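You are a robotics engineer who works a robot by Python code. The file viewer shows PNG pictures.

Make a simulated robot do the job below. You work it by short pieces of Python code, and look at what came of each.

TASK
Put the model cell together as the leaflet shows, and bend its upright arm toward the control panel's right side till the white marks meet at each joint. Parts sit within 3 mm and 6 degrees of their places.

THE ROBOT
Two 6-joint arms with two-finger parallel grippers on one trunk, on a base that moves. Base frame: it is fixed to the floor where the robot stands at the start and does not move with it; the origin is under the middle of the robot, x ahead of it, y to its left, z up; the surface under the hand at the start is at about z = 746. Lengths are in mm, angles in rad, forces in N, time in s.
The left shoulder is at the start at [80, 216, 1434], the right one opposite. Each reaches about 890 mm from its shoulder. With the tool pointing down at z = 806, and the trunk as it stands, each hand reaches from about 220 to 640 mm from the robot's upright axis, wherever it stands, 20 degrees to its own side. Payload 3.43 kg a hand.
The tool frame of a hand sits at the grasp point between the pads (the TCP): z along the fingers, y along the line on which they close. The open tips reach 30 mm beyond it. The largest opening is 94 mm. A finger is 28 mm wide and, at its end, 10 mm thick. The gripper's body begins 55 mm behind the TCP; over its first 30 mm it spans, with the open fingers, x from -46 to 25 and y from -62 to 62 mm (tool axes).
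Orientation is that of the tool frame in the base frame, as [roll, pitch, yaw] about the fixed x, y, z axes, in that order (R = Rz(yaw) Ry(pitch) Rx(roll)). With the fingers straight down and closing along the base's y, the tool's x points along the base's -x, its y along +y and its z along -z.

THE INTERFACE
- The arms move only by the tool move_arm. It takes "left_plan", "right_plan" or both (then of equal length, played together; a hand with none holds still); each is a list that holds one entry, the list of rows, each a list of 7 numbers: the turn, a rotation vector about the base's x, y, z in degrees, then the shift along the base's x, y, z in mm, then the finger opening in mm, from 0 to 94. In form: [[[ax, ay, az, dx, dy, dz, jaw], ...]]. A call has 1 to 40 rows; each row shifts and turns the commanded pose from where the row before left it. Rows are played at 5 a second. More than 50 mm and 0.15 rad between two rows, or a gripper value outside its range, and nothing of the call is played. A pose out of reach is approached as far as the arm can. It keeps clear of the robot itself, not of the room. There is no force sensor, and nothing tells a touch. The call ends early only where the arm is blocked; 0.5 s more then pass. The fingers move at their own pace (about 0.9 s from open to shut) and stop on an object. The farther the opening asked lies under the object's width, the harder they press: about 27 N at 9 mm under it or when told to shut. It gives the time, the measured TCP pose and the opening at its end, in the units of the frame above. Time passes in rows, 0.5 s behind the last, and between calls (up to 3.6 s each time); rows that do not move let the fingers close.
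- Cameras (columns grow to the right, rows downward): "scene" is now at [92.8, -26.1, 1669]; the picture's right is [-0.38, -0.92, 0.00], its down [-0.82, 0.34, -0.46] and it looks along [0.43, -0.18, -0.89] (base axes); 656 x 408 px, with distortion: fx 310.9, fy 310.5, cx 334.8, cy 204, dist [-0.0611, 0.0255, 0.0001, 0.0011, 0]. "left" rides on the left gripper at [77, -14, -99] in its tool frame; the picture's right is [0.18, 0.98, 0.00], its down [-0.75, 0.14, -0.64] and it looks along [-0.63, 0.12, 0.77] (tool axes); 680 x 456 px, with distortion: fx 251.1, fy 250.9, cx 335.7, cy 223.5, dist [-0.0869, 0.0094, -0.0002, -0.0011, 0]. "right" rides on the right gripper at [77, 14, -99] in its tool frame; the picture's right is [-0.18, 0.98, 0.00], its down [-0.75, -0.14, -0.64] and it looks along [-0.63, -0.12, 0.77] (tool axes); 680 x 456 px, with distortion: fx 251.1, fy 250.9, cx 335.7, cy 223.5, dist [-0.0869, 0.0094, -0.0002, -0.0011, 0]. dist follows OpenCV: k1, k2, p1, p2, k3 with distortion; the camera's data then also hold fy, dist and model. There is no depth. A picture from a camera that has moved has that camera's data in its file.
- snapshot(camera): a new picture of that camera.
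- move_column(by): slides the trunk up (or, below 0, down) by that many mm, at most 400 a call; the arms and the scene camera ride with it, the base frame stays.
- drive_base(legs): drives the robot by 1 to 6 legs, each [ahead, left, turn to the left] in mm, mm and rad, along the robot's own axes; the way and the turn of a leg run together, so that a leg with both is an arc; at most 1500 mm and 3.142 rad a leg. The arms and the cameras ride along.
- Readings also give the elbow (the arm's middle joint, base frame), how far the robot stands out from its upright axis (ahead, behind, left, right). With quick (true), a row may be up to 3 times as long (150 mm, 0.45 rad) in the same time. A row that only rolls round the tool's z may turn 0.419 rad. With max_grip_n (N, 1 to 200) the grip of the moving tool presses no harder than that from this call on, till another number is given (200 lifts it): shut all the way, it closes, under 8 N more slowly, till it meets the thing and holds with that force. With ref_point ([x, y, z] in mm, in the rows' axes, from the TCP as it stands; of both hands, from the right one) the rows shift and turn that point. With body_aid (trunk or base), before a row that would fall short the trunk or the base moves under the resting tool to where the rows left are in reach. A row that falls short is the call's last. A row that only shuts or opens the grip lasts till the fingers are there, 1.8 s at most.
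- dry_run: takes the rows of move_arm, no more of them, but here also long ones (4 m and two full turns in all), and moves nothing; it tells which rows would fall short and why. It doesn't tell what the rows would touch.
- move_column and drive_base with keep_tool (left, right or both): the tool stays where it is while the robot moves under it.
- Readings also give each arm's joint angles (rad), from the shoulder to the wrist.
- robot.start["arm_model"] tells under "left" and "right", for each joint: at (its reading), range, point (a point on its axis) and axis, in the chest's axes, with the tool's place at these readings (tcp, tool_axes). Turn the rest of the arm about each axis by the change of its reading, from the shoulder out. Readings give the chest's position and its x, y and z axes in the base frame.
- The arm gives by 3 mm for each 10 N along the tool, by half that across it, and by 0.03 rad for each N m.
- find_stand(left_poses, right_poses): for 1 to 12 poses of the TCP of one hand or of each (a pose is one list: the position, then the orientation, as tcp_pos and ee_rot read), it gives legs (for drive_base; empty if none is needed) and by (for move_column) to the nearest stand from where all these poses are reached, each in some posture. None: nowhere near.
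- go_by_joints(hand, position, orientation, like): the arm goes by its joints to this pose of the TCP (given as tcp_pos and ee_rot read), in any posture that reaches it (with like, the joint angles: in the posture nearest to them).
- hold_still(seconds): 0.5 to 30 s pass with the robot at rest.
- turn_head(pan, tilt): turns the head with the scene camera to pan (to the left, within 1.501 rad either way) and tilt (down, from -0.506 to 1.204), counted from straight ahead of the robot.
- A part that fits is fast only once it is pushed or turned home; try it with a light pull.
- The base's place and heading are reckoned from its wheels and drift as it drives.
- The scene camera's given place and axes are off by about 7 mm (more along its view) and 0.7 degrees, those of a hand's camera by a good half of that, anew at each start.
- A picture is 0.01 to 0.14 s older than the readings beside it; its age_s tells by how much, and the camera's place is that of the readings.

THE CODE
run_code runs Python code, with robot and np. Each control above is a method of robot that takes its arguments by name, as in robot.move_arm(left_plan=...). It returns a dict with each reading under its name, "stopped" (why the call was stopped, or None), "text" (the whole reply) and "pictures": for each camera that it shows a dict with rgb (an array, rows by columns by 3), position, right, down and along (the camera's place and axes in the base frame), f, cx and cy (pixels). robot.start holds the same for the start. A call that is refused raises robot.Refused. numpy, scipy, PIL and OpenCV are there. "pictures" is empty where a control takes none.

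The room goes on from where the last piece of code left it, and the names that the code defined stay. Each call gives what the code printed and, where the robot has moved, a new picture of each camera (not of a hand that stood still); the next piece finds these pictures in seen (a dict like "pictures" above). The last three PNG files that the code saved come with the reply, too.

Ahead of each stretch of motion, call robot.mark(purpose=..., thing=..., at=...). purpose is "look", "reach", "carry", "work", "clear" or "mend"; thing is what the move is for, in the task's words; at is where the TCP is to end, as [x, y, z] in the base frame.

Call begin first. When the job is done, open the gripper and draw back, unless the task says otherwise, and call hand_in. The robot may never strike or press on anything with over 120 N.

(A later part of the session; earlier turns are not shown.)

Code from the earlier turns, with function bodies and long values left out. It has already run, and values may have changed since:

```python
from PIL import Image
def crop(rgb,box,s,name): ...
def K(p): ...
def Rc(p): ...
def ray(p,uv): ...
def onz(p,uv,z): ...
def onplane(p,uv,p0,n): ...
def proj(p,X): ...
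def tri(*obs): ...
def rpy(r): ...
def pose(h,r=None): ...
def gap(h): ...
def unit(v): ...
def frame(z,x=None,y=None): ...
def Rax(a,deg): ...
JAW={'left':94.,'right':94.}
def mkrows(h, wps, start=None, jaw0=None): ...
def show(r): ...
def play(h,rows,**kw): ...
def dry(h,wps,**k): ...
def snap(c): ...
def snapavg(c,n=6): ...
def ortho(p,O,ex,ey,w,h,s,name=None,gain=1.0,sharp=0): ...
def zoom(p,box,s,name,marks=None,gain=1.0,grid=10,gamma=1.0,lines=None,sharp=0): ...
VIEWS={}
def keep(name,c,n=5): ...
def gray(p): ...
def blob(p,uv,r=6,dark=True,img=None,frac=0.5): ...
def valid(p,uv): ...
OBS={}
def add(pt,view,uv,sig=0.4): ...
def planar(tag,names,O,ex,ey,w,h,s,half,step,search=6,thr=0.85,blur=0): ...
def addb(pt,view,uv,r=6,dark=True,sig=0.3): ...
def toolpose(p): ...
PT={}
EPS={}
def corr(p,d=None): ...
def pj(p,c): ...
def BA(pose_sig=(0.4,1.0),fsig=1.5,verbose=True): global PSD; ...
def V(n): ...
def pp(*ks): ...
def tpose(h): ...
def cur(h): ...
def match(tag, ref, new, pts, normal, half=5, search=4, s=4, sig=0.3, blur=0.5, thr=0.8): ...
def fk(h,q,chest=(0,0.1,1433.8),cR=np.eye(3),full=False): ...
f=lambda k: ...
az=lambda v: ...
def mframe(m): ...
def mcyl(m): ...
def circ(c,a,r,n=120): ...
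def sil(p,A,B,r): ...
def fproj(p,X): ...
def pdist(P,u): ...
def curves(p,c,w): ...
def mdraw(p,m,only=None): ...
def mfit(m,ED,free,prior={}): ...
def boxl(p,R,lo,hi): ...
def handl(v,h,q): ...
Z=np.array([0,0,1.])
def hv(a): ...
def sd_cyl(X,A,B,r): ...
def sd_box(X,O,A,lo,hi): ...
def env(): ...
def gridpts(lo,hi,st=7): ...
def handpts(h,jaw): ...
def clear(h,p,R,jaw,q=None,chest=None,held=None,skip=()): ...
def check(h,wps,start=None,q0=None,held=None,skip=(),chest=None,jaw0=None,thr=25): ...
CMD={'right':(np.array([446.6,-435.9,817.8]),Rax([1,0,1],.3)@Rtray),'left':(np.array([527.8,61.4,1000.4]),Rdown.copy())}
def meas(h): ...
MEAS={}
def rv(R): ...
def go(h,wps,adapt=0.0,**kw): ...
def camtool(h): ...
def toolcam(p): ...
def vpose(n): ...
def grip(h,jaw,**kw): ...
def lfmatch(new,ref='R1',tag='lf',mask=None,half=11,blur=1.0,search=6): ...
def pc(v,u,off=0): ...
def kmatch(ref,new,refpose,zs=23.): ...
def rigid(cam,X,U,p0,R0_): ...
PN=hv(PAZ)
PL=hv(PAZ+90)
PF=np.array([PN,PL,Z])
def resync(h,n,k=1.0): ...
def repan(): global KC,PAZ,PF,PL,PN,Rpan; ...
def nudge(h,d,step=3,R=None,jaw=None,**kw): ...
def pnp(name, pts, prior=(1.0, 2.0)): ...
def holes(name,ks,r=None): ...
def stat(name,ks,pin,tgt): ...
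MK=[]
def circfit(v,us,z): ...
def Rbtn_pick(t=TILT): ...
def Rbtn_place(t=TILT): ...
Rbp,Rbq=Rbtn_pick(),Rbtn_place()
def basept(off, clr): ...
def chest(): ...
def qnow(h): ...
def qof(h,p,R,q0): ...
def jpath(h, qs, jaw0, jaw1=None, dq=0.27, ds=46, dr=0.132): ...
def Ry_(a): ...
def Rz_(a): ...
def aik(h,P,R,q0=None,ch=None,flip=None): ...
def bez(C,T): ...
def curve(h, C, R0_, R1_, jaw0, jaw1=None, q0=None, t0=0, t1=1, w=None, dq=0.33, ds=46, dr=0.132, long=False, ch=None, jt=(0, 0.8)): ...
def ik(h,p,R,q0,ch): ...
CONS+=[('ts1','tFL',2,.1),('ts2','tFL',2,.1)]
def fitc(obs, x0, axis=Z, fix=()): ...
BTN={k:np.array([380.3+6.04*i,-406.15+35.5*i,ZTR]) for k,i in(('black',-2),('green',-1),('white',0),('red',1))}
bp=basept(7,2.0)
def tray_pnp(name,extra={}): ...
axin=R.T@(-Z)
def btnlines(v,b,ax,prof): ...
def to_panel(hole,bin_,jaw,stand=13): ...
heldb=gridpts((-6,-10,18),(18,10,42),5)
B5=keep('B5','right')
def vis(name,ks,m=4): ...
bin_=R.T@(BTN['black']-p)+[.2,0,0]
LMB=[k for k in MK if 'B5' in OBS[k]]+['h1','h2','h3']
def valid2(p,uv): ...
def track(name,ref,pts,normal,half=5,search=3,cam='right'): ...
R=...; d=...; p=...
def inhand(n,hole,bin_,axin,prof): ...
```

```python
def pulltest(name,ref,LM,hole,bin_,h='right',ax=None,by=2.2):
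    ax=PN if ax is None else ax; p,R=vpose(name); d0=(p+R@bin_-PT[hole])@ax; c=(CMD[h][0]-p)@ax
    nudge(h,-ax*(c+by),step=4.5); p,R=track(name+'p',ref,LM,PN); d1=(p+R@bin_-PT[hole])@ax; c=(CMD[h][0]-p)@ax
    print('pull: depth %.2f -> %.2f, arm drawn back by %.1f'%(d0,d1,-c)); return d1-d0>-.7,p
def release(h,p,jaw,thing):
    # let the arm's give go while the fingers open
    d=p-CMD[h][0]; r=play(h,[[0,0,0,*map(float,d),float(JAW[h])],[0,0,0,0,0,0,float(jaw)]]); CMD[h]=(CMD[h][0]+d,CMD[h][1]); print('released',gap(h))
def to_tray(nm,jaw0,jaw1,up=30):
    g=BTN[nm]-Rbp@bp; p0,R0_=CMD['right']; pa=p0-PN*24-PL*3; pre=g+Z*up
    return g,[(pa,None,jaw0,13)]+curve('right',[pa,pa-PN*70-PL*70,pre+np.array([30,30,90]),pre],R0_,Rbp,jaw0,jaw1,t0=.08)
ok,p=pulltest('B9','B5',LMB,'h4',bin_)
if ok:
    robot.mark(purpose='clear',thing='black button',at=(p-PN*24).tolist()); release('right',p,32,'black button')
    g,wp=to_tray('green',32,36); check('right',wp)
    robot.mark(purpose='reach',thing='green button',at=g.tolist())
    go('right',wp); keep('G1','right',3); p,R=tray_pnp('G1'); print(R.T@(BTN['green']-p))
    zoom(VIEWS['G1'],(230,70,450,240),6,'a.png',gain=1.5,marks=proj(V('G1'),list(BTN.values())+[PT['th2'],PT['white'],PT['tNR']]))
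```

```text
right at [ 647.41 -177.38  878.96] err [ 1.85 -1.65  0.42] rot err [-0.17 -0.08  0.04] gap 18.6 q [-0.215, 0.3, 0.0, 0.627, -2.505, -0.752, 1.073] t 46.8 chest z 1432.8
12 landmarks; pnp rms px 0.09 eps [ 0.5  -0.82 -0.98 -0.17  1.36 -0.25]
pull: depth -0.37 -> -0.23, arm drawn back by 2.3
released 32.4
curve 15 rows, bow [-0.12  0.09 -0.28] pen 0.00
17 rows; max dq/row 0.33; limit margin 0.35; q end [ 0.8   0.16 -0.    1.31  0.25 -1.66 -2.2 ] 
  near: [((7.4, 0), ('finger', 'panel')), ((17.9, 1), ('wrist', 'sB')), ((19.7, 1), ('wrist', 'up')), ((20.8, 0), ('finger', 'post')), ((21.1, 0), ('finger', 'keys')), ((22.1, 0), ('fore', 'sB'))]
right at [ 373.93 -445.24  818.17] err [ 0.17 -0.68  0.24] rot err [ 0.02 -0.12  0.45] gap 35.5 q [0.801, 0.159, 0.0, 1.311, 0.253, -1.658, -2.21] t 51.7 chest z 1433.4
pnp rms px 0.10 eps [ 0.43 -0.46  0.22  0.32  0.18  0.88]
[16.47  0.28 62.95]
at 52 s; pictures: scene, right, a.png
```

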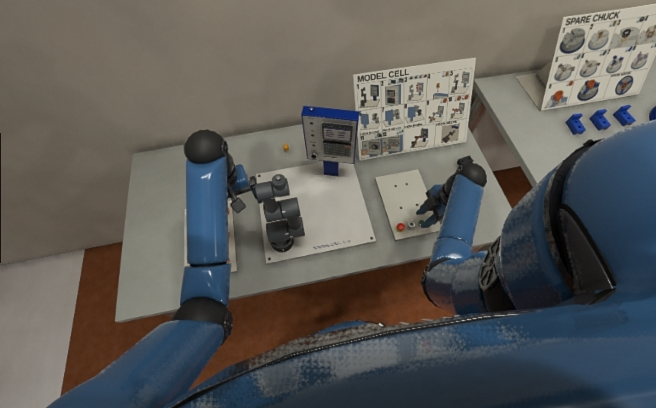

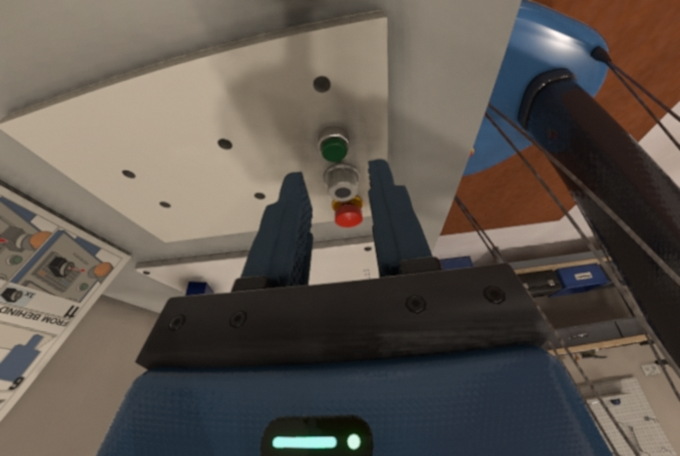

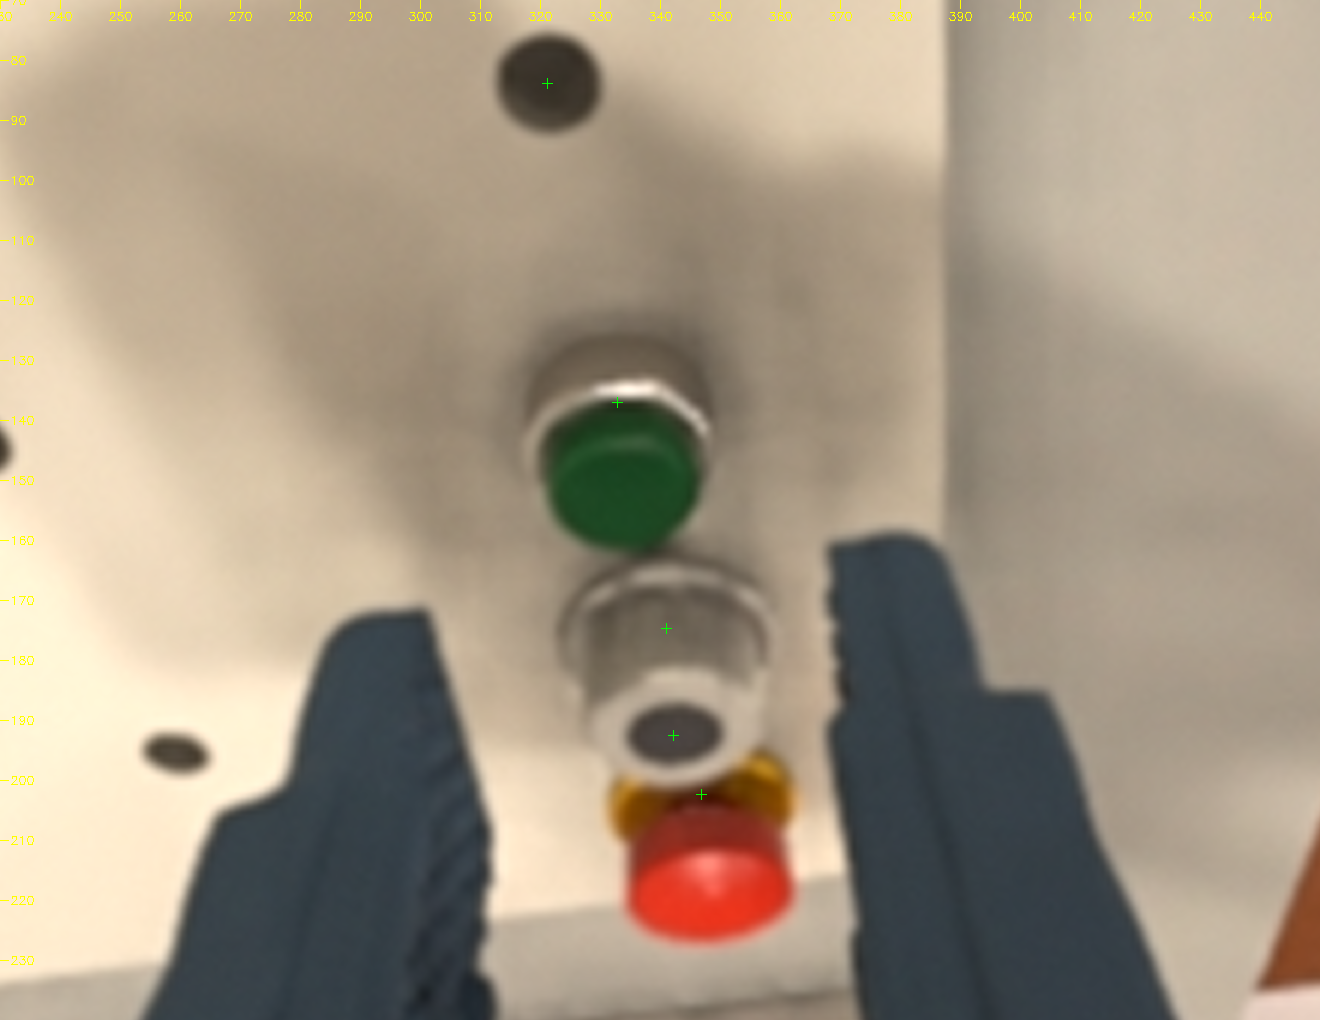

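```python
addb('tb','G1',(321.4,83.7),14,sig=.2);addb('tb','B4',(333,131.5),12,sig=.2);addb('th1','G1',(259.3,195.4),9,sig=.2);addb('th1','S8',(400.6,207.4),3.5);addb('white','G1',(342.3,192.3),11,sig=.25)
for v in('G1','B4'):
    for k,r_ in(('th2',12),('ts2',9),('ts1',8)): addb(k,v,proj(V(v),PT[k])[0],r_,sig=.2)
CONS+=[('tb','tFL',2,.1),('th1','tFL',2,.1)]
BA(pose_sig=(.7,1.2),fsig=3,verbose=False); repan(); ZTR=PT['tFL'][2]; pp('tb','white')
st=(PT['white']-PT['tb'])*[1,1,0]/2; BTN={k:np.array([*PT['tb'][:2],ZTR])+st*i for i,k in enumerate(('black','green','white','red'))}; print(BTN,np.linalg.norm(st))
def tray_pnp(name,ks=('th2','ts2','ts1','tb','th1')):
    d={}; EPS.pop(name,None); v=corr(VIEWS[name])
    for k in ks:
        u=proj(v,PT[k])[0]; D=(PT[k]-v['position'])@v['along']; r_=4.4*251/D*1.65
        if u[1]<r_ or u[0]<r_ or (u[1]>152-r_ and 258-r_<u[0]<410+r_ and not(u[0]<272-r_*.5 and u[1]<200)) or u[1]>280: continue
        d[k]=blob(VIEWS[name],u,r_)
    print(list(d),end=' '); return pnp(name,d,prior=(1.2,1.5))
def pick_btn(nm,tag,jaw_open,jaw,bp_):
    resync('right',tag+'1',.7); g=BTN[nm]-Rbp@bp_
    go('right',[(g+Z*8,Rbp,jaw_open,25),(g,Rbp,jaw_open,8)])
    keep(tag+'2','right',2); p,R=tray_pnp(tag+'2'); b=R.T@(BTN[nm]-p); print('base in tool',b,'want',bp_)
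    assert np.abs(b-bp_).max()<1.8
    grip('right',jaw); keep(tag+'3','right',4); p,R=tray_pnp(tag+'3'); b=R.T@(BTN[nm]-p); ax=R.T@(-Z); print('base in tool',b)
    return b,ax
bin_,axin=pick_btn('green','G',36,6,basept(7,2.6))
def carry_btn(nm,tag,hole,bin_,jaw,held):
    robot.mark(purpose='carry',thing=nm+' button',at=(PT[hole]-Rbq@bin_).tolist())
    g=CMD['right'][0]; p0=g+Z*14; s=PT[hole]-Rbq@bin_; e=s-PN*13
    wp=[(p0,None,jaw,7)]+curve('right',[p0,p0+np.array([10,10,130]),s-PN*110-PL*70,e-PN*10],CMD['right'][1],Rbq,jaw,t0=.06,t1=.92)+[(e,Rbq,jaw,10)]
    check('right',wp,held=held,jaw0=gap('right')); go('right',wp)
    p,R=track(tag+'5','B5',LMB,PN); d=PF@(p+R@bin_-PT[hole]); print('base - hole',d,'cmd-true',PF@(CMD['right'][0]-p),'axis',PF@(R@axin)); return d
LMB=[k for k in MK if 'B5' in OBS[k]]+['h1','h2']
d=carry_btn('green','G','h3',bin_,6,heldb)
prof=[(0,9.9),(15,6.7)]
Image.fromarray(np.hstack([zoom(VIEWS['G3'],(290,135,390,220),8,None,gain=2,lines=btnlines(toolcam(B5),bin_,axin,prof)),inhand('G5','h3',bin_,axin,prof)])).save('a.png')
```

```text
right [ -2.11  -1.22   3.38  -3.77   3.   -13.19] sd [0.33 0.35 0.3  1.22 0.87 0.68]
left [ 0.47  0.09 -3.14 -0.05 -2.85  2.84] sd [1.9  2.12 1.49 4.62 4.22 4.07]
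scene [ 1.26 -9.47 -0.81  0.98 -5.5  -8.97] sd [2.16 2.5  1.69 2.54 2.24 1.4 ]
panel az -29.74508384469749 [ 641.87 -255.87  921.56]
tb [ 368.51 -476.74  753.59] sd [0.35 0.39 0.5 ]
white [ 380.73 -405.8   770.62] sd [0.31 0.39 0.54]
{'black': array([ 368.51, -476.74,  753.59]), 'green': array([ 374.62, -441.27,  753.59]), 'white': array([ 380.73, -405.8 ,  753.59]), 'red': array([ 386.84, -370.33,  753.59])} 35.99310405533003
true-cmd [ 0.88 -0.15  0.29] [ 0.04 -0.12  0.45]
right at [ 373.59 -445.18  788.02] err [-0.53 -0.99 -1.02] rot err [-0.   -0.11 -0.17] gap 35.5 q [0.803, 0.182, 0.0, 1.185, 0.255, -1.555, -2.227] t 52.5 chest z 1433.4
['th2', 'ts2', 'ts1', 'tb'] pnp rms px 0.04 eps [ 1.    1.12  0.02 -0.23  0.17 -0.1 ]
base in tool [ 8.17 -0.38 34.74] want [ 8.15  0.   34.64]
gap 18.5 t 53.2 None
['th2', 'ts2', 'ts1', 'tb'] pnp rms px 0.05 eps [-0.06  0.4   0.47 -0.04 -0.13  0.31]
base in tool [ 8.56  0.59 34.54]
curve 15 rows, bow [-0.11  0.07 -0.22] pen 0.00
18 rows; max dq/row 0.33; limit margin 0.35; q end [-0.24  0.14  0.    1.02 -2.26 -0.6   0.78] 
  near: [((-5.0, 0), ('held', 'table')), ((3.0, 17), ('held', 'panel')), ((7.7, 0), ('finger', 'table')), ((14.8, 16), ('wrist', 'eA')), ((15.7, 17), ('finger', 'panel')), ((16.0, 16), ('wrist', 'up')), ((17.7, 16), ('held', 'keys')), ((20.9, 17), ('fore', 'eA')), ((24.4, 17), ('fore', 'up'))]
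right at [ 633.3  -171.11  920.15] err [-1.45 -0.61 -0.07] rot err [ 0.38 -0.19  0.06] gap 17.9 q [-0.239, 0.14, 0.0, 1.021, -2.272, -0.595, 0.803] t 57.3 chest z 1433.4
11 landmarks; pnp rms px 0.12 eps [ 0.61 -0.48  0.32 -0.26  1.29 -0.47]
base - hole [-13.64  -1.29  -0.28] cmd-true [0.64 1.32 0.28] axis [ 1.  0. -0.]
at 57 s; pictures: scene, right, a.png
```

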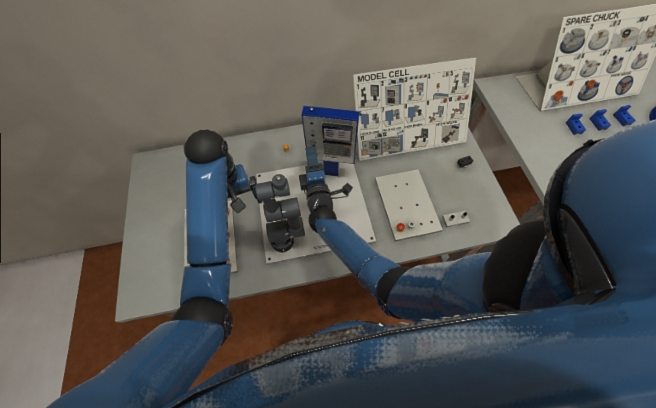

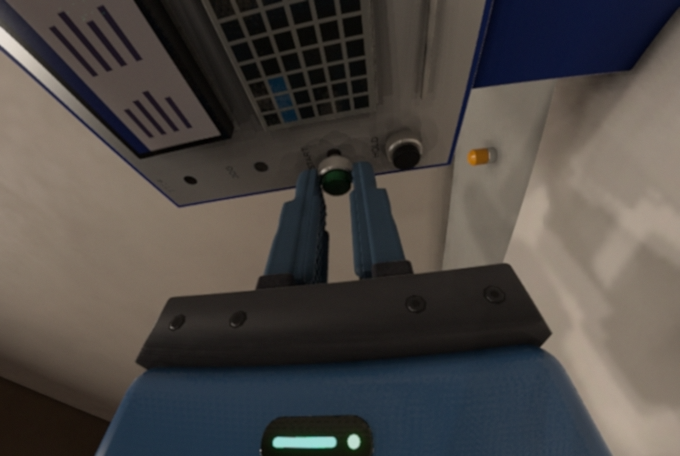

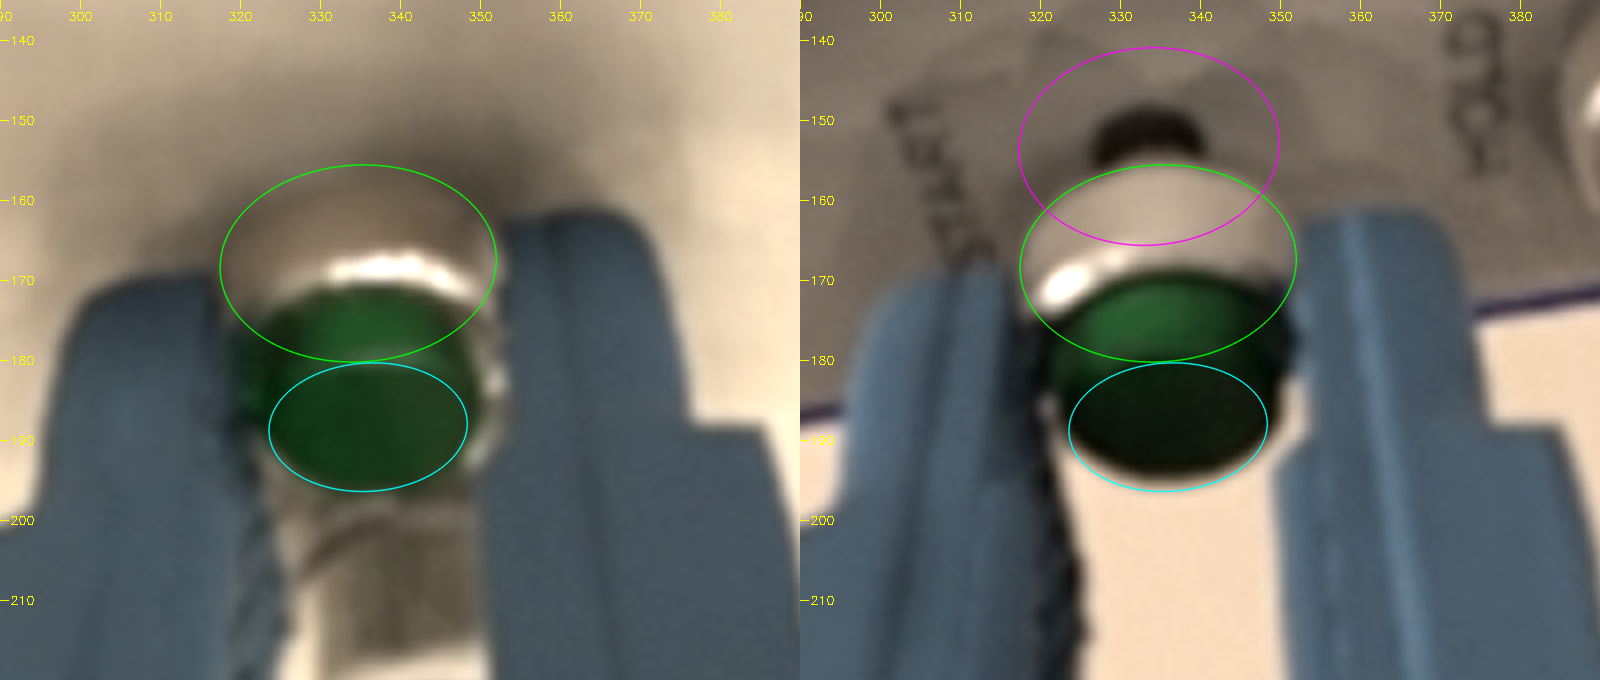

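```python
keep('G5b','right',8)
ims=[zoom(VIEWS[n],(310,140,360,205),12,None,gain=1.8,sharp=.7) for n in('B4','B5','G5b')]
Image.fromarray(np.hstack(ims)).save('a.png')
for n in('B3','B4','B5','B7','B9','G3','G5','G5b'):
    g_=gray(VIEWS[n])[145:205,333:338].mean(1); print(n,g_.round().astype(int).tolist())
```

```text
B3 [61, 60, 58, 57, 56, 56, 54, 53, 52, 51, 49, 47, 43, 39, 36, 36, 40, 42, 44, 46, 47, 49, 51, 53, 57, 70, 97, 121, 111, 68, 30, 17, 8, 6, 6, 6, 6, 9, 13, 12, 7, 5, 5, 5, 5, 5, 5, 6, 5, 6, 5, 6, 5, 5, 10, 24, 38, 48, 54, 57]
B4 [106, 106, 106, 106, 105, 105, 104, 103, 103, 102, 101, 102, 101, 96, 88, 85, 93, 100, 101, 101, 101, 101, 100, 100, 98, 92, 103, 130, 125, 74, 21, 8, 9, 8, 8, 7, 7, 8, 12, 12, 7, 4, 4, 4, 4, 4, 4, 4, 4, 4, 4, 4, 3, 4, 25, 62, 93, 102, 103, 104]
B5 [58, 56, 55, 53, 52, 51, 46, 35, 21, 13, 10, 15, 27, 41, 56, 68, 73, 74, 75, 75, 76, 77, 78, 81, 82, 80, 70, 47, 20, 6, 9, 9, 9, 9, 8, 8, 8, 8, 4, 3, 2, 2, 3, 3, 3, 3, 3, 3, 3, 3, 4, 3, 6, 32, 73, 104, 112, 110, 110, 110]
B7 [57, 55, 54, 54, 52, 50, 48, 46, 42, 32, 18, 12, 20, 32, 49, 62, 69, 71, 72, 73, 74, 75, 75, 79, 81, 80, 69, 46, 19, 5, 7, 8, 8, 8, 8, 7, 8, 7, 4, 2, 2, 2, 2, 3, 3, 3, 3, 3, 3, 3, 4, 3, 6, 32, 73, 104, 111, 110, 109, 109]
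B9 [58, 57, 57, 56, 56, 54, 54, 52, 50, 47, 45, 42, 40, 39, 43, 48, 51, 52, 54, 56, 57, 59, 63, 72, 86, 92, 83, 60, 37, 25, 15, 10, 9, 10, 9, 8, 10, 9, 5, 3, 3, 3, 3, 4, 4, 4, 4, 4, 4, 4, 4, 4, 8, 37, 78, 109, 117, 115, 115, 114]
G3 [67, 65, 64, 62, 60, 60, 57, 55, 51, 49, 47, 46, 47, 47, 48, 50, 51, 53, 54, 56, 59, 67, 92, 126, 130, 87, 41, 27, 25, 25, 25, 26, 26, 27, 33, 35, 26, 18, 17, 17, 17, 16, 16, 16, 16, 16, 17, 16, 17, 17, 18, 24, 35, 44, 46, 41, 36, 35, 39, 42]
G5 [58, 53, 50, 39, 24, 13, 10, 8, 15, 31, 50, 70, 82, 86, 86, 87, 87, 88, 89, 90, 89, 86, 79, 60, 32, 18, 24, 29, 29, 29, 29, 27, 25, 24, 20, 12, 9, 10, 10, 9, 9, 9, 8, 8, 8, 8, 8, 8, 7, 18, 49, 85, 107, 111, 110, 110, 110, 110, 110, 110]
G5b [58, 55, 51, 40, 24, 14, 10, 9, 16, 32, 51, 72, 84, 87, 88, 89, 90, 90, 91, 91, 91, 88, 81, 61, 33, 18, 25, 29, 30, 30, 29, 28, 25, 25, 20, 13, 10, 10, 10, 9, 9, 9, 8, 8, 8, 8, 8, 8, 8, 19, 51, 87, 109, 114, 113, 113, 112, 112, 112, 112]
at 57 s; pictures: a.png
```

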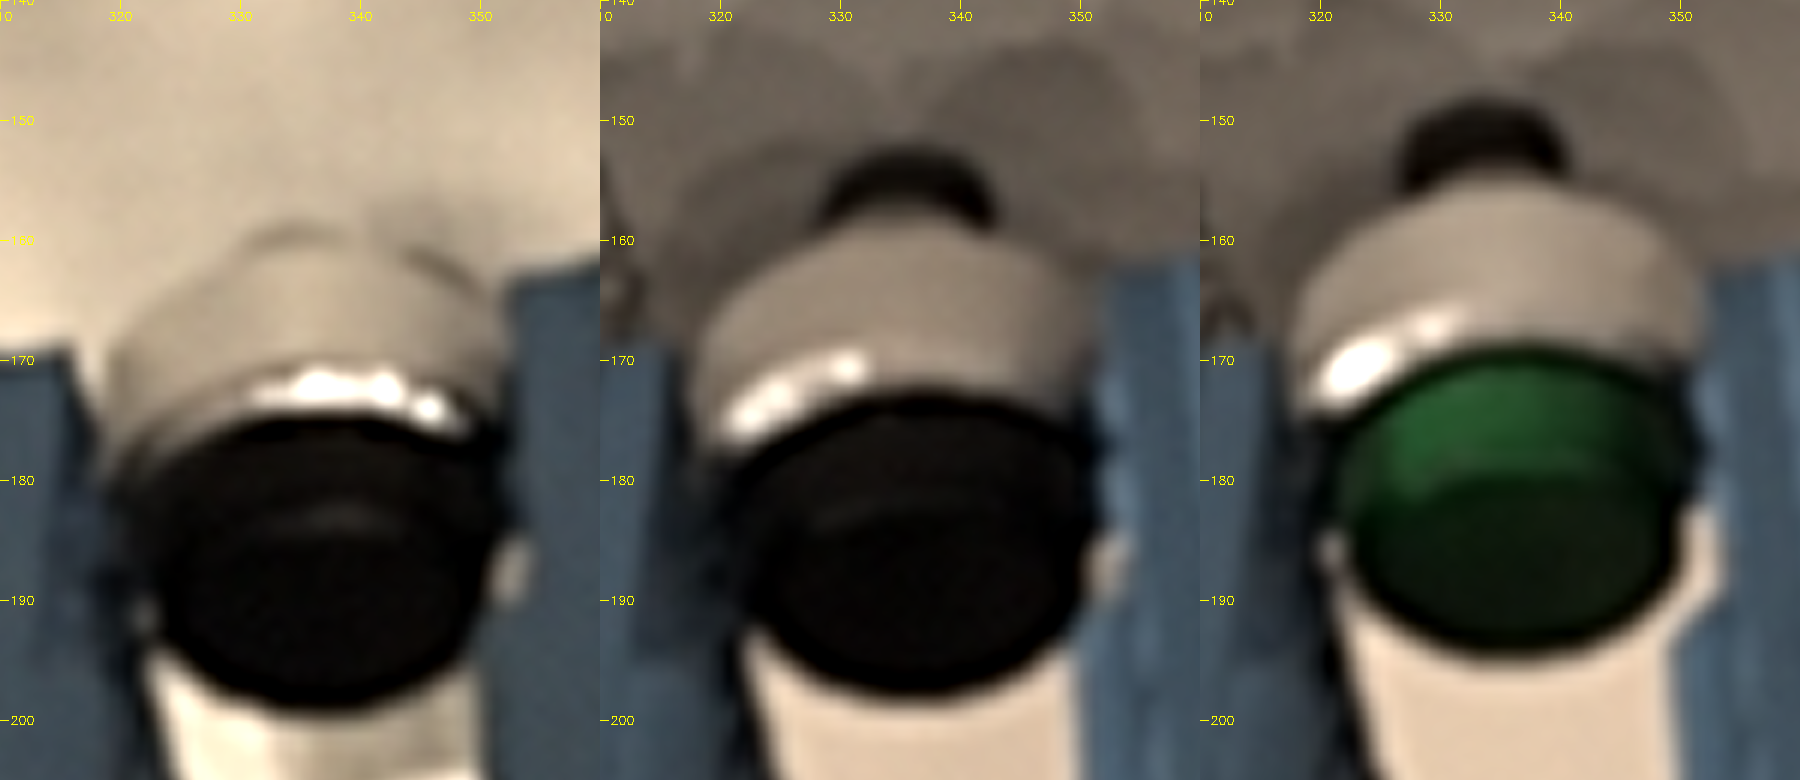

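```python
def insert_btn(tag,hole,bin_,d,LM,ref='B5',aim=(-.2,.3),plen=7,tol=.6,press=5):
    robot.mark(purpose='work',thing=THING,at=(PT[hole]-Rbq@bin_).tolist())
    for i in range(3):
        e=np.array([aim[0]-d[1],aim[1]-d[2]])
        if np.abs(e).max()<tol and i>0: break
        fw=max(0,-d[0]-plen-2.2)
        nudge('right',PN*fw+PL*e[0]*.9+Z*e[1]*.6,step=4)
        p,R=track(tag+'6',ref,LM,PN); d=PF@(p+R@bin_-PT[hole]); print('base - hole',d)
    else: return d
    nudge('right',PN*(-d[0]-3),step=2.1)
    p,R=track(tag+'8',ref,LM,PN); d=PF@(p+R@bin_-PT[hole]); print('base - hole',d)
    if d[0]>-4.7:
        nudge('right',PN*(press-d[0]),step=3.1)
        p,R=track(tag+'9',ref,LM,PN); d=PF@(p+R@bin_-PT[hole]); print('base - hole',d,'cmd-true',PF@(CMD['right'][0]-p))
    return d
THING='green button'
d=insert_btn('G','h3',bin_,d,LMB)
Image.fromarray(np.hstack([inhand(n,'h3',bin_,axin,prof) for n in('G6','G9') if n in VIEWS])).save('a.png')
```

```text
right at [ 638.42 -172.16  920.15] err [-0.67 -0.3  -0.42] rot err [ 0.38 -0.13  0.09] gap 17.9 q [-0.232, 0.154, 0.0, 1.004, -2.285, -0.593, 0.815] t 57.9 chest z 1433.4
11 landmarks; pnp rms px 0.10 eps [-0.27 -0.44 -0.25 -0.27  0.42 -0.45]
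base - hole [-9.42  0.03  0.5 ]
right at [ 644.19 -174.71  920.85] err [-0.47  0.34  0.28] rot err [ 0.34 -0.04  0.06] gap 17.9 q [-0.223, 0.168, 0.0, 0.988, -2.297, -0.586, 0.826] t 59.3 chest z 1433.4
11 landmarks; pnp rms px 0.10 eps [ 0.6  -0.58 -1.48 -0.23 -0.06  0.13]
base - hole [-3.3  -0.04  0.6 ]
right at [ 646.19 -177.43  919.88] err [-5.68  1.73 -0.69] rot err [0.32 0.22 0.29] gap 18.4 q [-0.211, 0.176, 0.0, 0.972, -2.318, -0.576, 0.843] t 60.2 chest z 1433.0
11 landmarks; pnp rms px 0.12 eps [ 0.35  0.2  -0.02 -0.67  0.41 -0.71]
base - hole [-0.47 -0.19  0.43] cmd-true [ 6.61  1.36 -0.26]
at 60 s; pictures: scene, right, a.png
```

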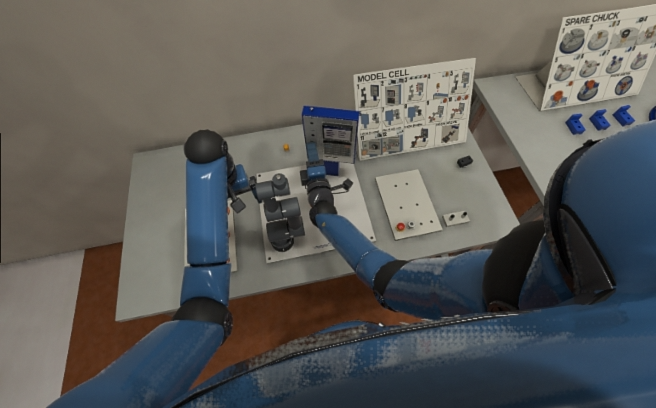

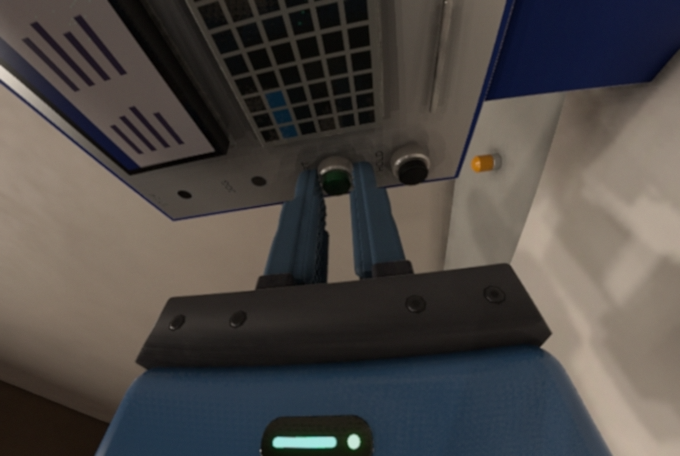

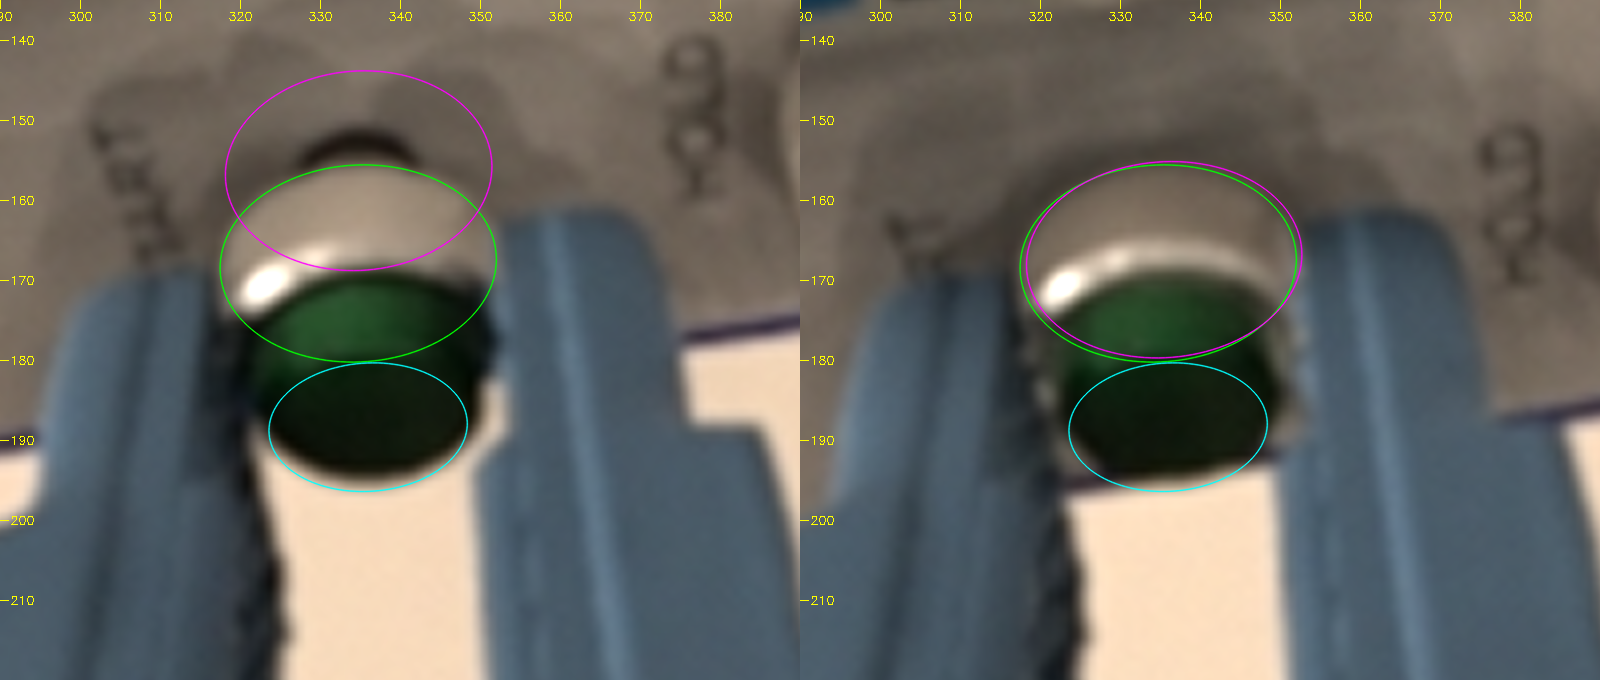

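```python
ok,p=pulltest('G9','B5',LMB,'h3',bin_)
if ok:
    robot.mark(purpose='clear',thing='green button',at=(p-PN*24).tolist()); release('right',p,29,'')
    bp=basept(7,4.5)
    g,wp=to_tray('white',29,40); check('right',wp)
    robot.mark(purpose='reach',thing='white jog knob',at=g.tolist())
    go('right',wp); keep('W1','right',4); p,R=tray_pnp('W1'); print(R.T@(BTN['white']-p))
    v=V('W1'); a=zoom(VIEWS['W1'],(295,105,385,210),9,None,gain=1.6,sharp=.5); b=zoom(VIEWS['W1'],(295,105,385,210),9,None,gain=1.6,lines=btnlines(v,BTN['white'],-Z,[(0,13.5),(3,13.5),(17,11.5)])+btnlines(v,BTN['red'],-Z,[(0,14),(5,14),(17,13)]))
    Image.fromarray(np.hstack([a,b])).save('a.png')
```

```text
right at [ 646.12 -176.51  919.59] err [ 1.91 -1.72 -0.99] rot err [0.45 0.05 0.11] gap 18.4 q [-0.22, 0.168, 0.0, 0.99, -2.297, -0.581, 0.826] t 61.0 chest z 1433.4
11 landmarks; pnp rms px 0.12 eps [-0.83 -0.33 -0.2  -0.22  0.83 -0.4 ]
pull: depth -0.47 -> -0.61, arm drawn back by 2.0
released 29.5
curve 15 rows, bow [-0.1   0.07 -0.22] pen 0.00
17 rows; max dq/row 0.32; limit margin 0.35; q end [ 0.72  0.1  -0.    1.4   0.27 -1.66 -2.12] 
  near: [((9.3, 0), ('finger', 'panel')), ((17.1, 1), ('wrist', 'eA')), ((18.6, 1), ('wrist', 'up')), ((22.1, 0), ('finger', 'keys')), ((22.2, 0), ('fore', 'eA'))]
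right at [ 381.7  -409.11  821.29] err [ 1.47 -0.4   0.34] rot err [ 0.23  0.23 -0.29] gap 40.6 q [0.724, 0.098, 0.0, 1.401, 0.269, -1.67, -2.114] t 66.0 chest z 1433.0
['th2', 'ts2', 'ts1', 'th1'] pnp rms px 0.17 eps [ 2.01  0.93 -0.55 -0.46 -0.1  -0.39]
[18.68  0.65 66.05]
at 66 s; pictures: scene, right, a.png
```

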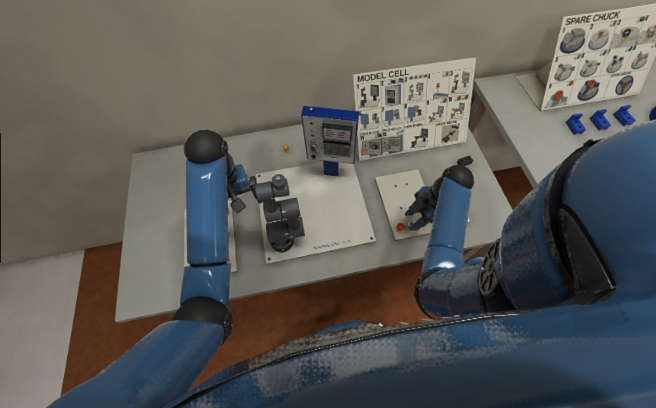

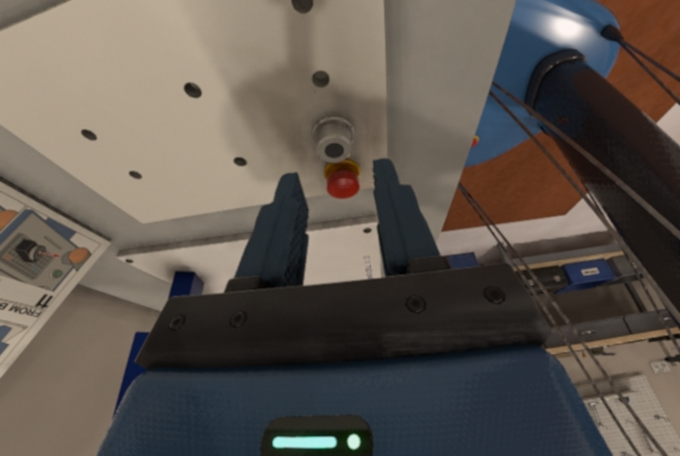

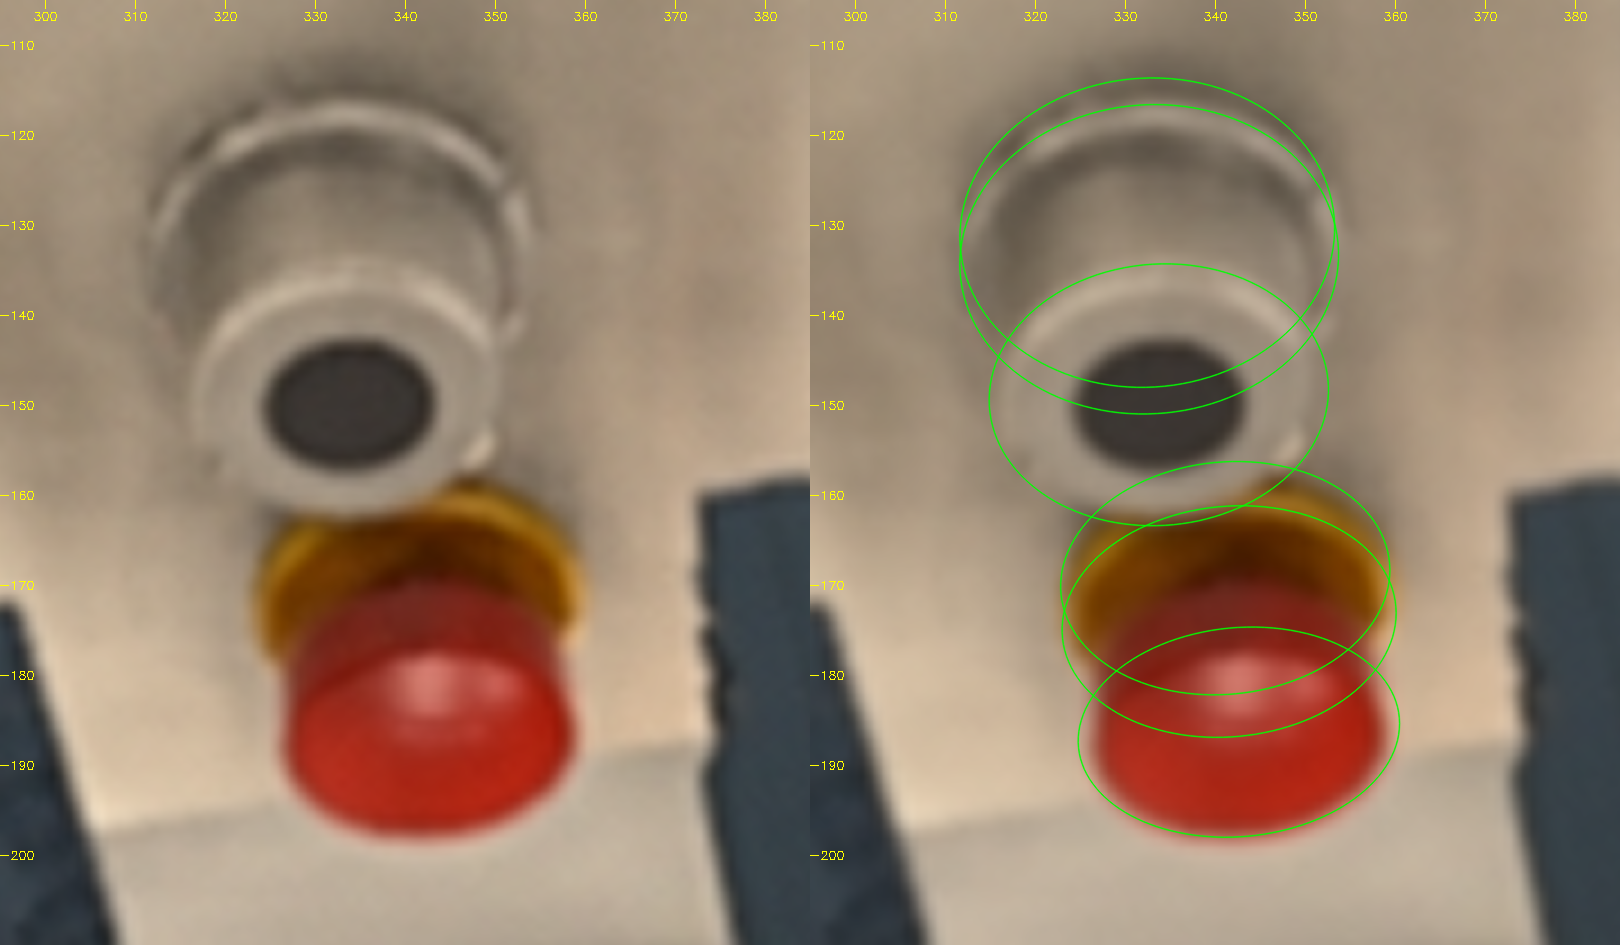

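```python
PT['tg']=BTN['green'].copy(); PT['tw']=BTN['white'].copy()
TK=('th2','ts2','ts1','tb','th1','tg')
tray_pnp.__defaults__=(TK,)
p,R=tray_pnp('W1'); print(R.T@(BTN['white']-p))
bin_,axin=pick_btn('white','W',40,8,bp)
LMB=[k for k in MK if 'B5' in OBS[k]]+['h1']
heldw=gridpts((-7,-13,18),(22,13,44),5)
# landmarks on the screen, for the upper holes
for i,(l_,z_) in enumerate([(28,-8),(28,8),(8,-8),(8,8),(-12,0)]):
    k=f'ms{i}'; X=(PT['s1']+PT['s2'])/2-PN*10.3+PL*l_+Z*z_; PT[k]=X; add(k,'G5',proj(V('G5'),X)[0],.3)
d=carry_btn('white','W','h2',bin_,8,heldw)
prof=[(0,13.3),(17,5.8),(17,10.5)]
Image.fromarray(np.hstack([zoom(VIEWS['W3'],(290,135,390,220),8,None,gain=2,lines=btnlines(toolcam(B5),bin_,axin,prof)),inhand('W5','h2',bin_,axin,prof)])).save('a.png')
print([blob(VIEWS[n],proj(toolcam(B5),bin_-axin*17)[0],13) for n in('W3','W5')],proj(toolcam(B5),bin_-axin*17))
```

```text
['th2', 'ts2', 'ts1', 'th1', 'tg'] pnp rms px 0.16 eps [ 2.    0.83 -0.62 -0.53  0.18 -0.91]
[18.57  0.62 66.05]
true-cmd [0.77 0.28 1.19] [ 0.2   0.15 -0.26]
right at [ 379.67 -409.56  791.97] err [-0.56 -0.85  1.02] rot err [ 0.09  0.22 -0.25] gap 40.6 q [0.724, 0.119, 0.0, 1.278, 0.265, -1.569, -2.142] t 66.8 chest z 1433.0
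['th2', 'ts2', 'ts1', 'tb', 'th1', 'tg'] pnp rms px 0.10 eps [-0.85  0.04  0.93 -0.15 -0.19  0.36]
base in tool [ 8.82  0.67 37.38] want [ 8.73  0.   36.44]
gap 20.6 t 67.5 None
['th2', 'ts2', 'ts1', 'tb', 'th1', 'tg'] pnp rms px 0.10 eps [ 0.96 -1.7   1.03  0.06 -0.06  1.  ]
base in tool [ 8.88  0.38 36.78]
curve 15 rows, bow [-0.09  0.05 -0.17] pen 0.00
18 rows; max dq/row 0.33; limit margin 0.35; q end [-0.25  0.07  0.    1.27 -2.01 -0.5   0.49] 
  near: [((-6.2, 0), ('held', 'table')), ((2.1, 17), ('held', 'panel')), ((9.6, 0), ('finger', 'table')), ((11.1, 16), ('wrist', 'eA')), ((14.0, 16), ('fore', 'eA')), ((15.4, 16), ('held', 'keys')), ((16.1, 16), ('wrist', 'up')), ((17.9, 17), ('finger', 'panel')), ((23.9, 16), ('body', 'eA'))]
right at [ 630.89 -168.97  967.14] err [-1.73  0.76  0.08] rot err [ 0.09 -0.1   0.04] gap 20.6 q [-0.246, 0.065, 0.0, 1.276, -2.012, -0.503, 0.497] t 71.6 chest z 1433.8
7 landmarks; pnp rms px 0.10 eps [ 0.28 -1.04  0.49  0.06  0.51 -0.16]
base - hole [-14.35  -0.17   0.2 ] cmd-true [ 1.35  0.21 -0.15] axis [1. 0. 0.]
[array([336.9 , 189.08]), array([336.78, 188.42])] [[335.85 188.82]]
at 72 s; pictures: scene, right, a.png
```

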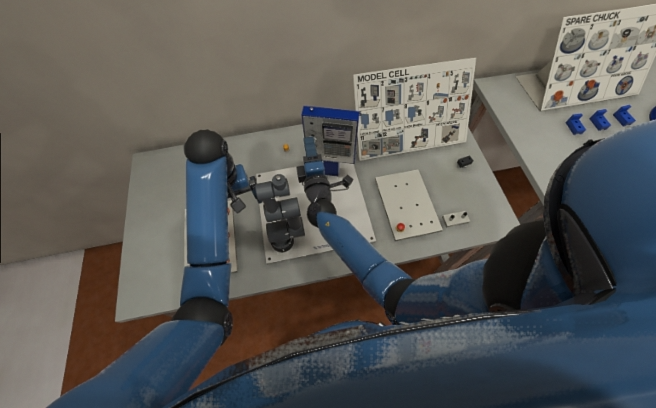

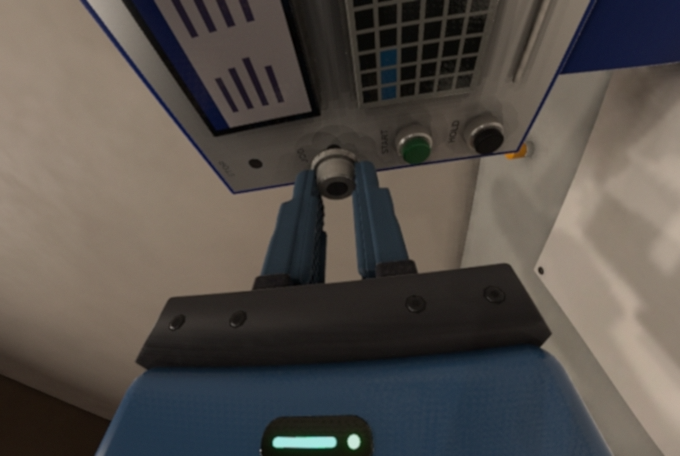

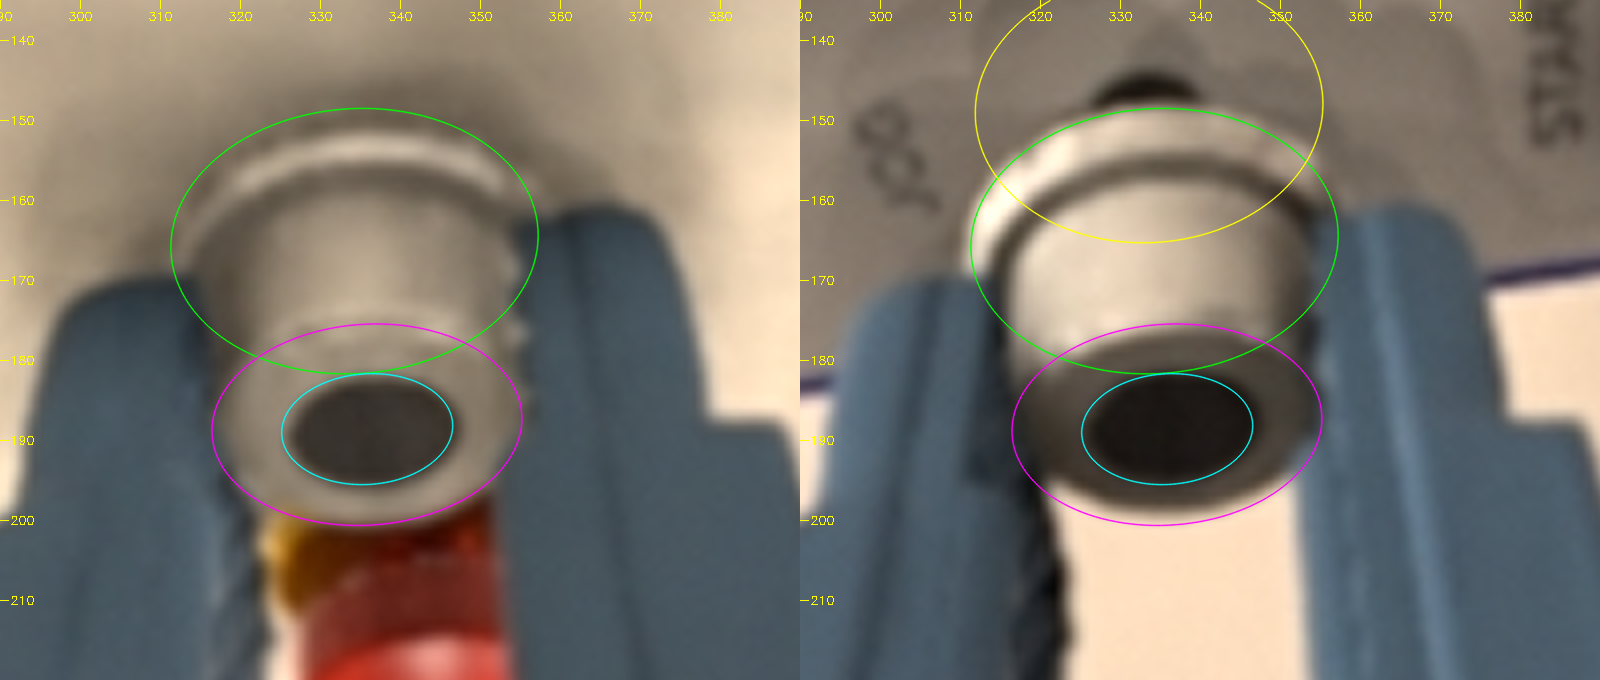

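```python
THING='white jog knob'
d=insert_btn('W','h2',bin_,d,LMB,aim=(-.1,.5))
im=[inhand(n,'h2',bin_,axin,prof) for n in('W6','W9') if n in VIEWS]; Image.fromarray(np.hstack(im)).save('a.png')
if d[0]>-1.2:
    ok,p=pulltest('W9','B5',LMB,'h2',bin_)
    if ok:
        robot.mark(purpose='clear',thing=THING,at=(p-PN*24).tolist()); release('right',p,34,'')
        bp=basept(7,5.5)
        g,wp=to_tray('red',34,44,up=34); check('right',wp)
        robot.mark(purpose='reach',thing='red stop button',at=g.tolist())
        TK=('th2','ts2','ts1','tb','th1','tg','tw'); tray_pnp.__defaults__=(TK,)
        go('right',wp); keep('E1','right',4); p,R=tray_pnp('E1'); print(R.T@(BTN['red']-p))
        v=V('E1'); a=zoom(VIEWS['E1'],(295,95,385,185),9,None,gain=1.6,sharp=.5); b=zoom(VIEWS['E1'],(295,95,385,185),9,None,gain=1.6,lines=btnlines(v,BTN['red'],-Z,[(0,14),(10,12),(18,12)]))
        Image.fromarray(np.hstack([a,b])).save('b.png')
```

```text
right at [ 635.22 -171.93  966.84] err [-1.9   0.3  -0.39] rot err [ 0.21 -0.04  0.11] gap 20.6 q [-0.236, 0.077, 0.0, 1.264, -2.025, -0.492, 0.51] t 72.2 chest z 1433.8
8 landmarks; pnp rms px 0.13 eps [-0.5  -0.93  0.13 -0.17  0.44 -0.66]
base - hole [-9.66 -0.9   0.08]
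right at [ 637.02 -171.76  967.66] err [-0.87  0.07  0.17] rot err [ 0.08 -0.07 -0.  ] gap 20.6 q [-0.236, 0.079, 0.0, 1.262, -2.025, -0.494, 0.51] t 72.9 chest z 1433.8
8 landmarks; pnp rms px 0.15 eps [ 0.83 -0.02 -0.21 -0.18 -0.19  0.24]
base - hole [-8.46  0.18  0.47]
right at [ 641.48 -174.17  967.9 ] err [-1.14  0.37  0.41] rot err [0.17 0.   0.04] gap 20.6 q [-0.227, 0.091, 0.0, 1.25, -2.032, -0.485, 0.517] t 73.9 chest z 1433.8
8 landmarks; pnp rms px 0.13 eps [ 0.11 -0.37 -0.53 -0.06  0.03  0.02]
base - hole [-3.66 -0.06  0.74]
right at [ 644.01 -175.22  967.19] err [-6.14  3.62 -0.29] rot err [0.11 0.04 0.28] gap 20.6 q [-0.215, 0.101, 0.0, 1.232, -2.056, -0.473, 0.539] t 74.8 chest z 1434.0
9 landmarks; pnp rms px 0.13 eps [-0.29 -0.57 -0.4  -0.12  0.35 -0.36]
base - hole [-0.35 -0.13  0.52] cmd-true [ 7.08  1.08 -0.13]
right at [ 644.36 -176.01  967.49] err [ 2.27 -1.77 -0.  ] rot err [0.17 0.07 0.11] gap 20.6 q [-0.222, 0.094, 0.0, 1.246, -2.039, -0.48, 0.522] t 75.6 chest z 1433.6
9 landmarks; pnp rms px 0.13 eps [ 0.47  0.67 -0.9  -0.29  0.13 -0.24]
pull: depth -0.35 -> -0.35, arm drawn back by 2.2
released 34.6
curve 14 rows, bow [-0.1   0.04 -0.17] pen 0.00
16 rows; max dq/row 0.33; limit margin 0.34; q end [ 0.64  0.05 -0.    1.48  0.28 -1.67 -2.03] 
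  near: [((11.3, 0), ('finger', 'panel')), ((13.9, 1), ('wrist', 'eA')), ((16.5, 0), ('fore', 'eA')), ((18.9, 1), ('wrist', 'up')), ((22.3, 0), ('finger', 'keys'))]
right at [ 386.44 -371.84  824.81] err [ 0.11  1.4  -1.13] rot err [-0.1   0.1  -0.04] gap 43.5 q [0.639, 0.044, 0.0, 1.475, 0.278, -1.662, -2.032] t 81.0 chest z 1432.1
['ts2', 'ts1', 'th1', 'tw'] pnp rms px 0.11 eps [-0.03 -1.38 -0.79  0.28 -0.02 -0.05]
[19.6  -0.07 68.64]
at 81 s; pictures: scene, right, a.png, b.png
```

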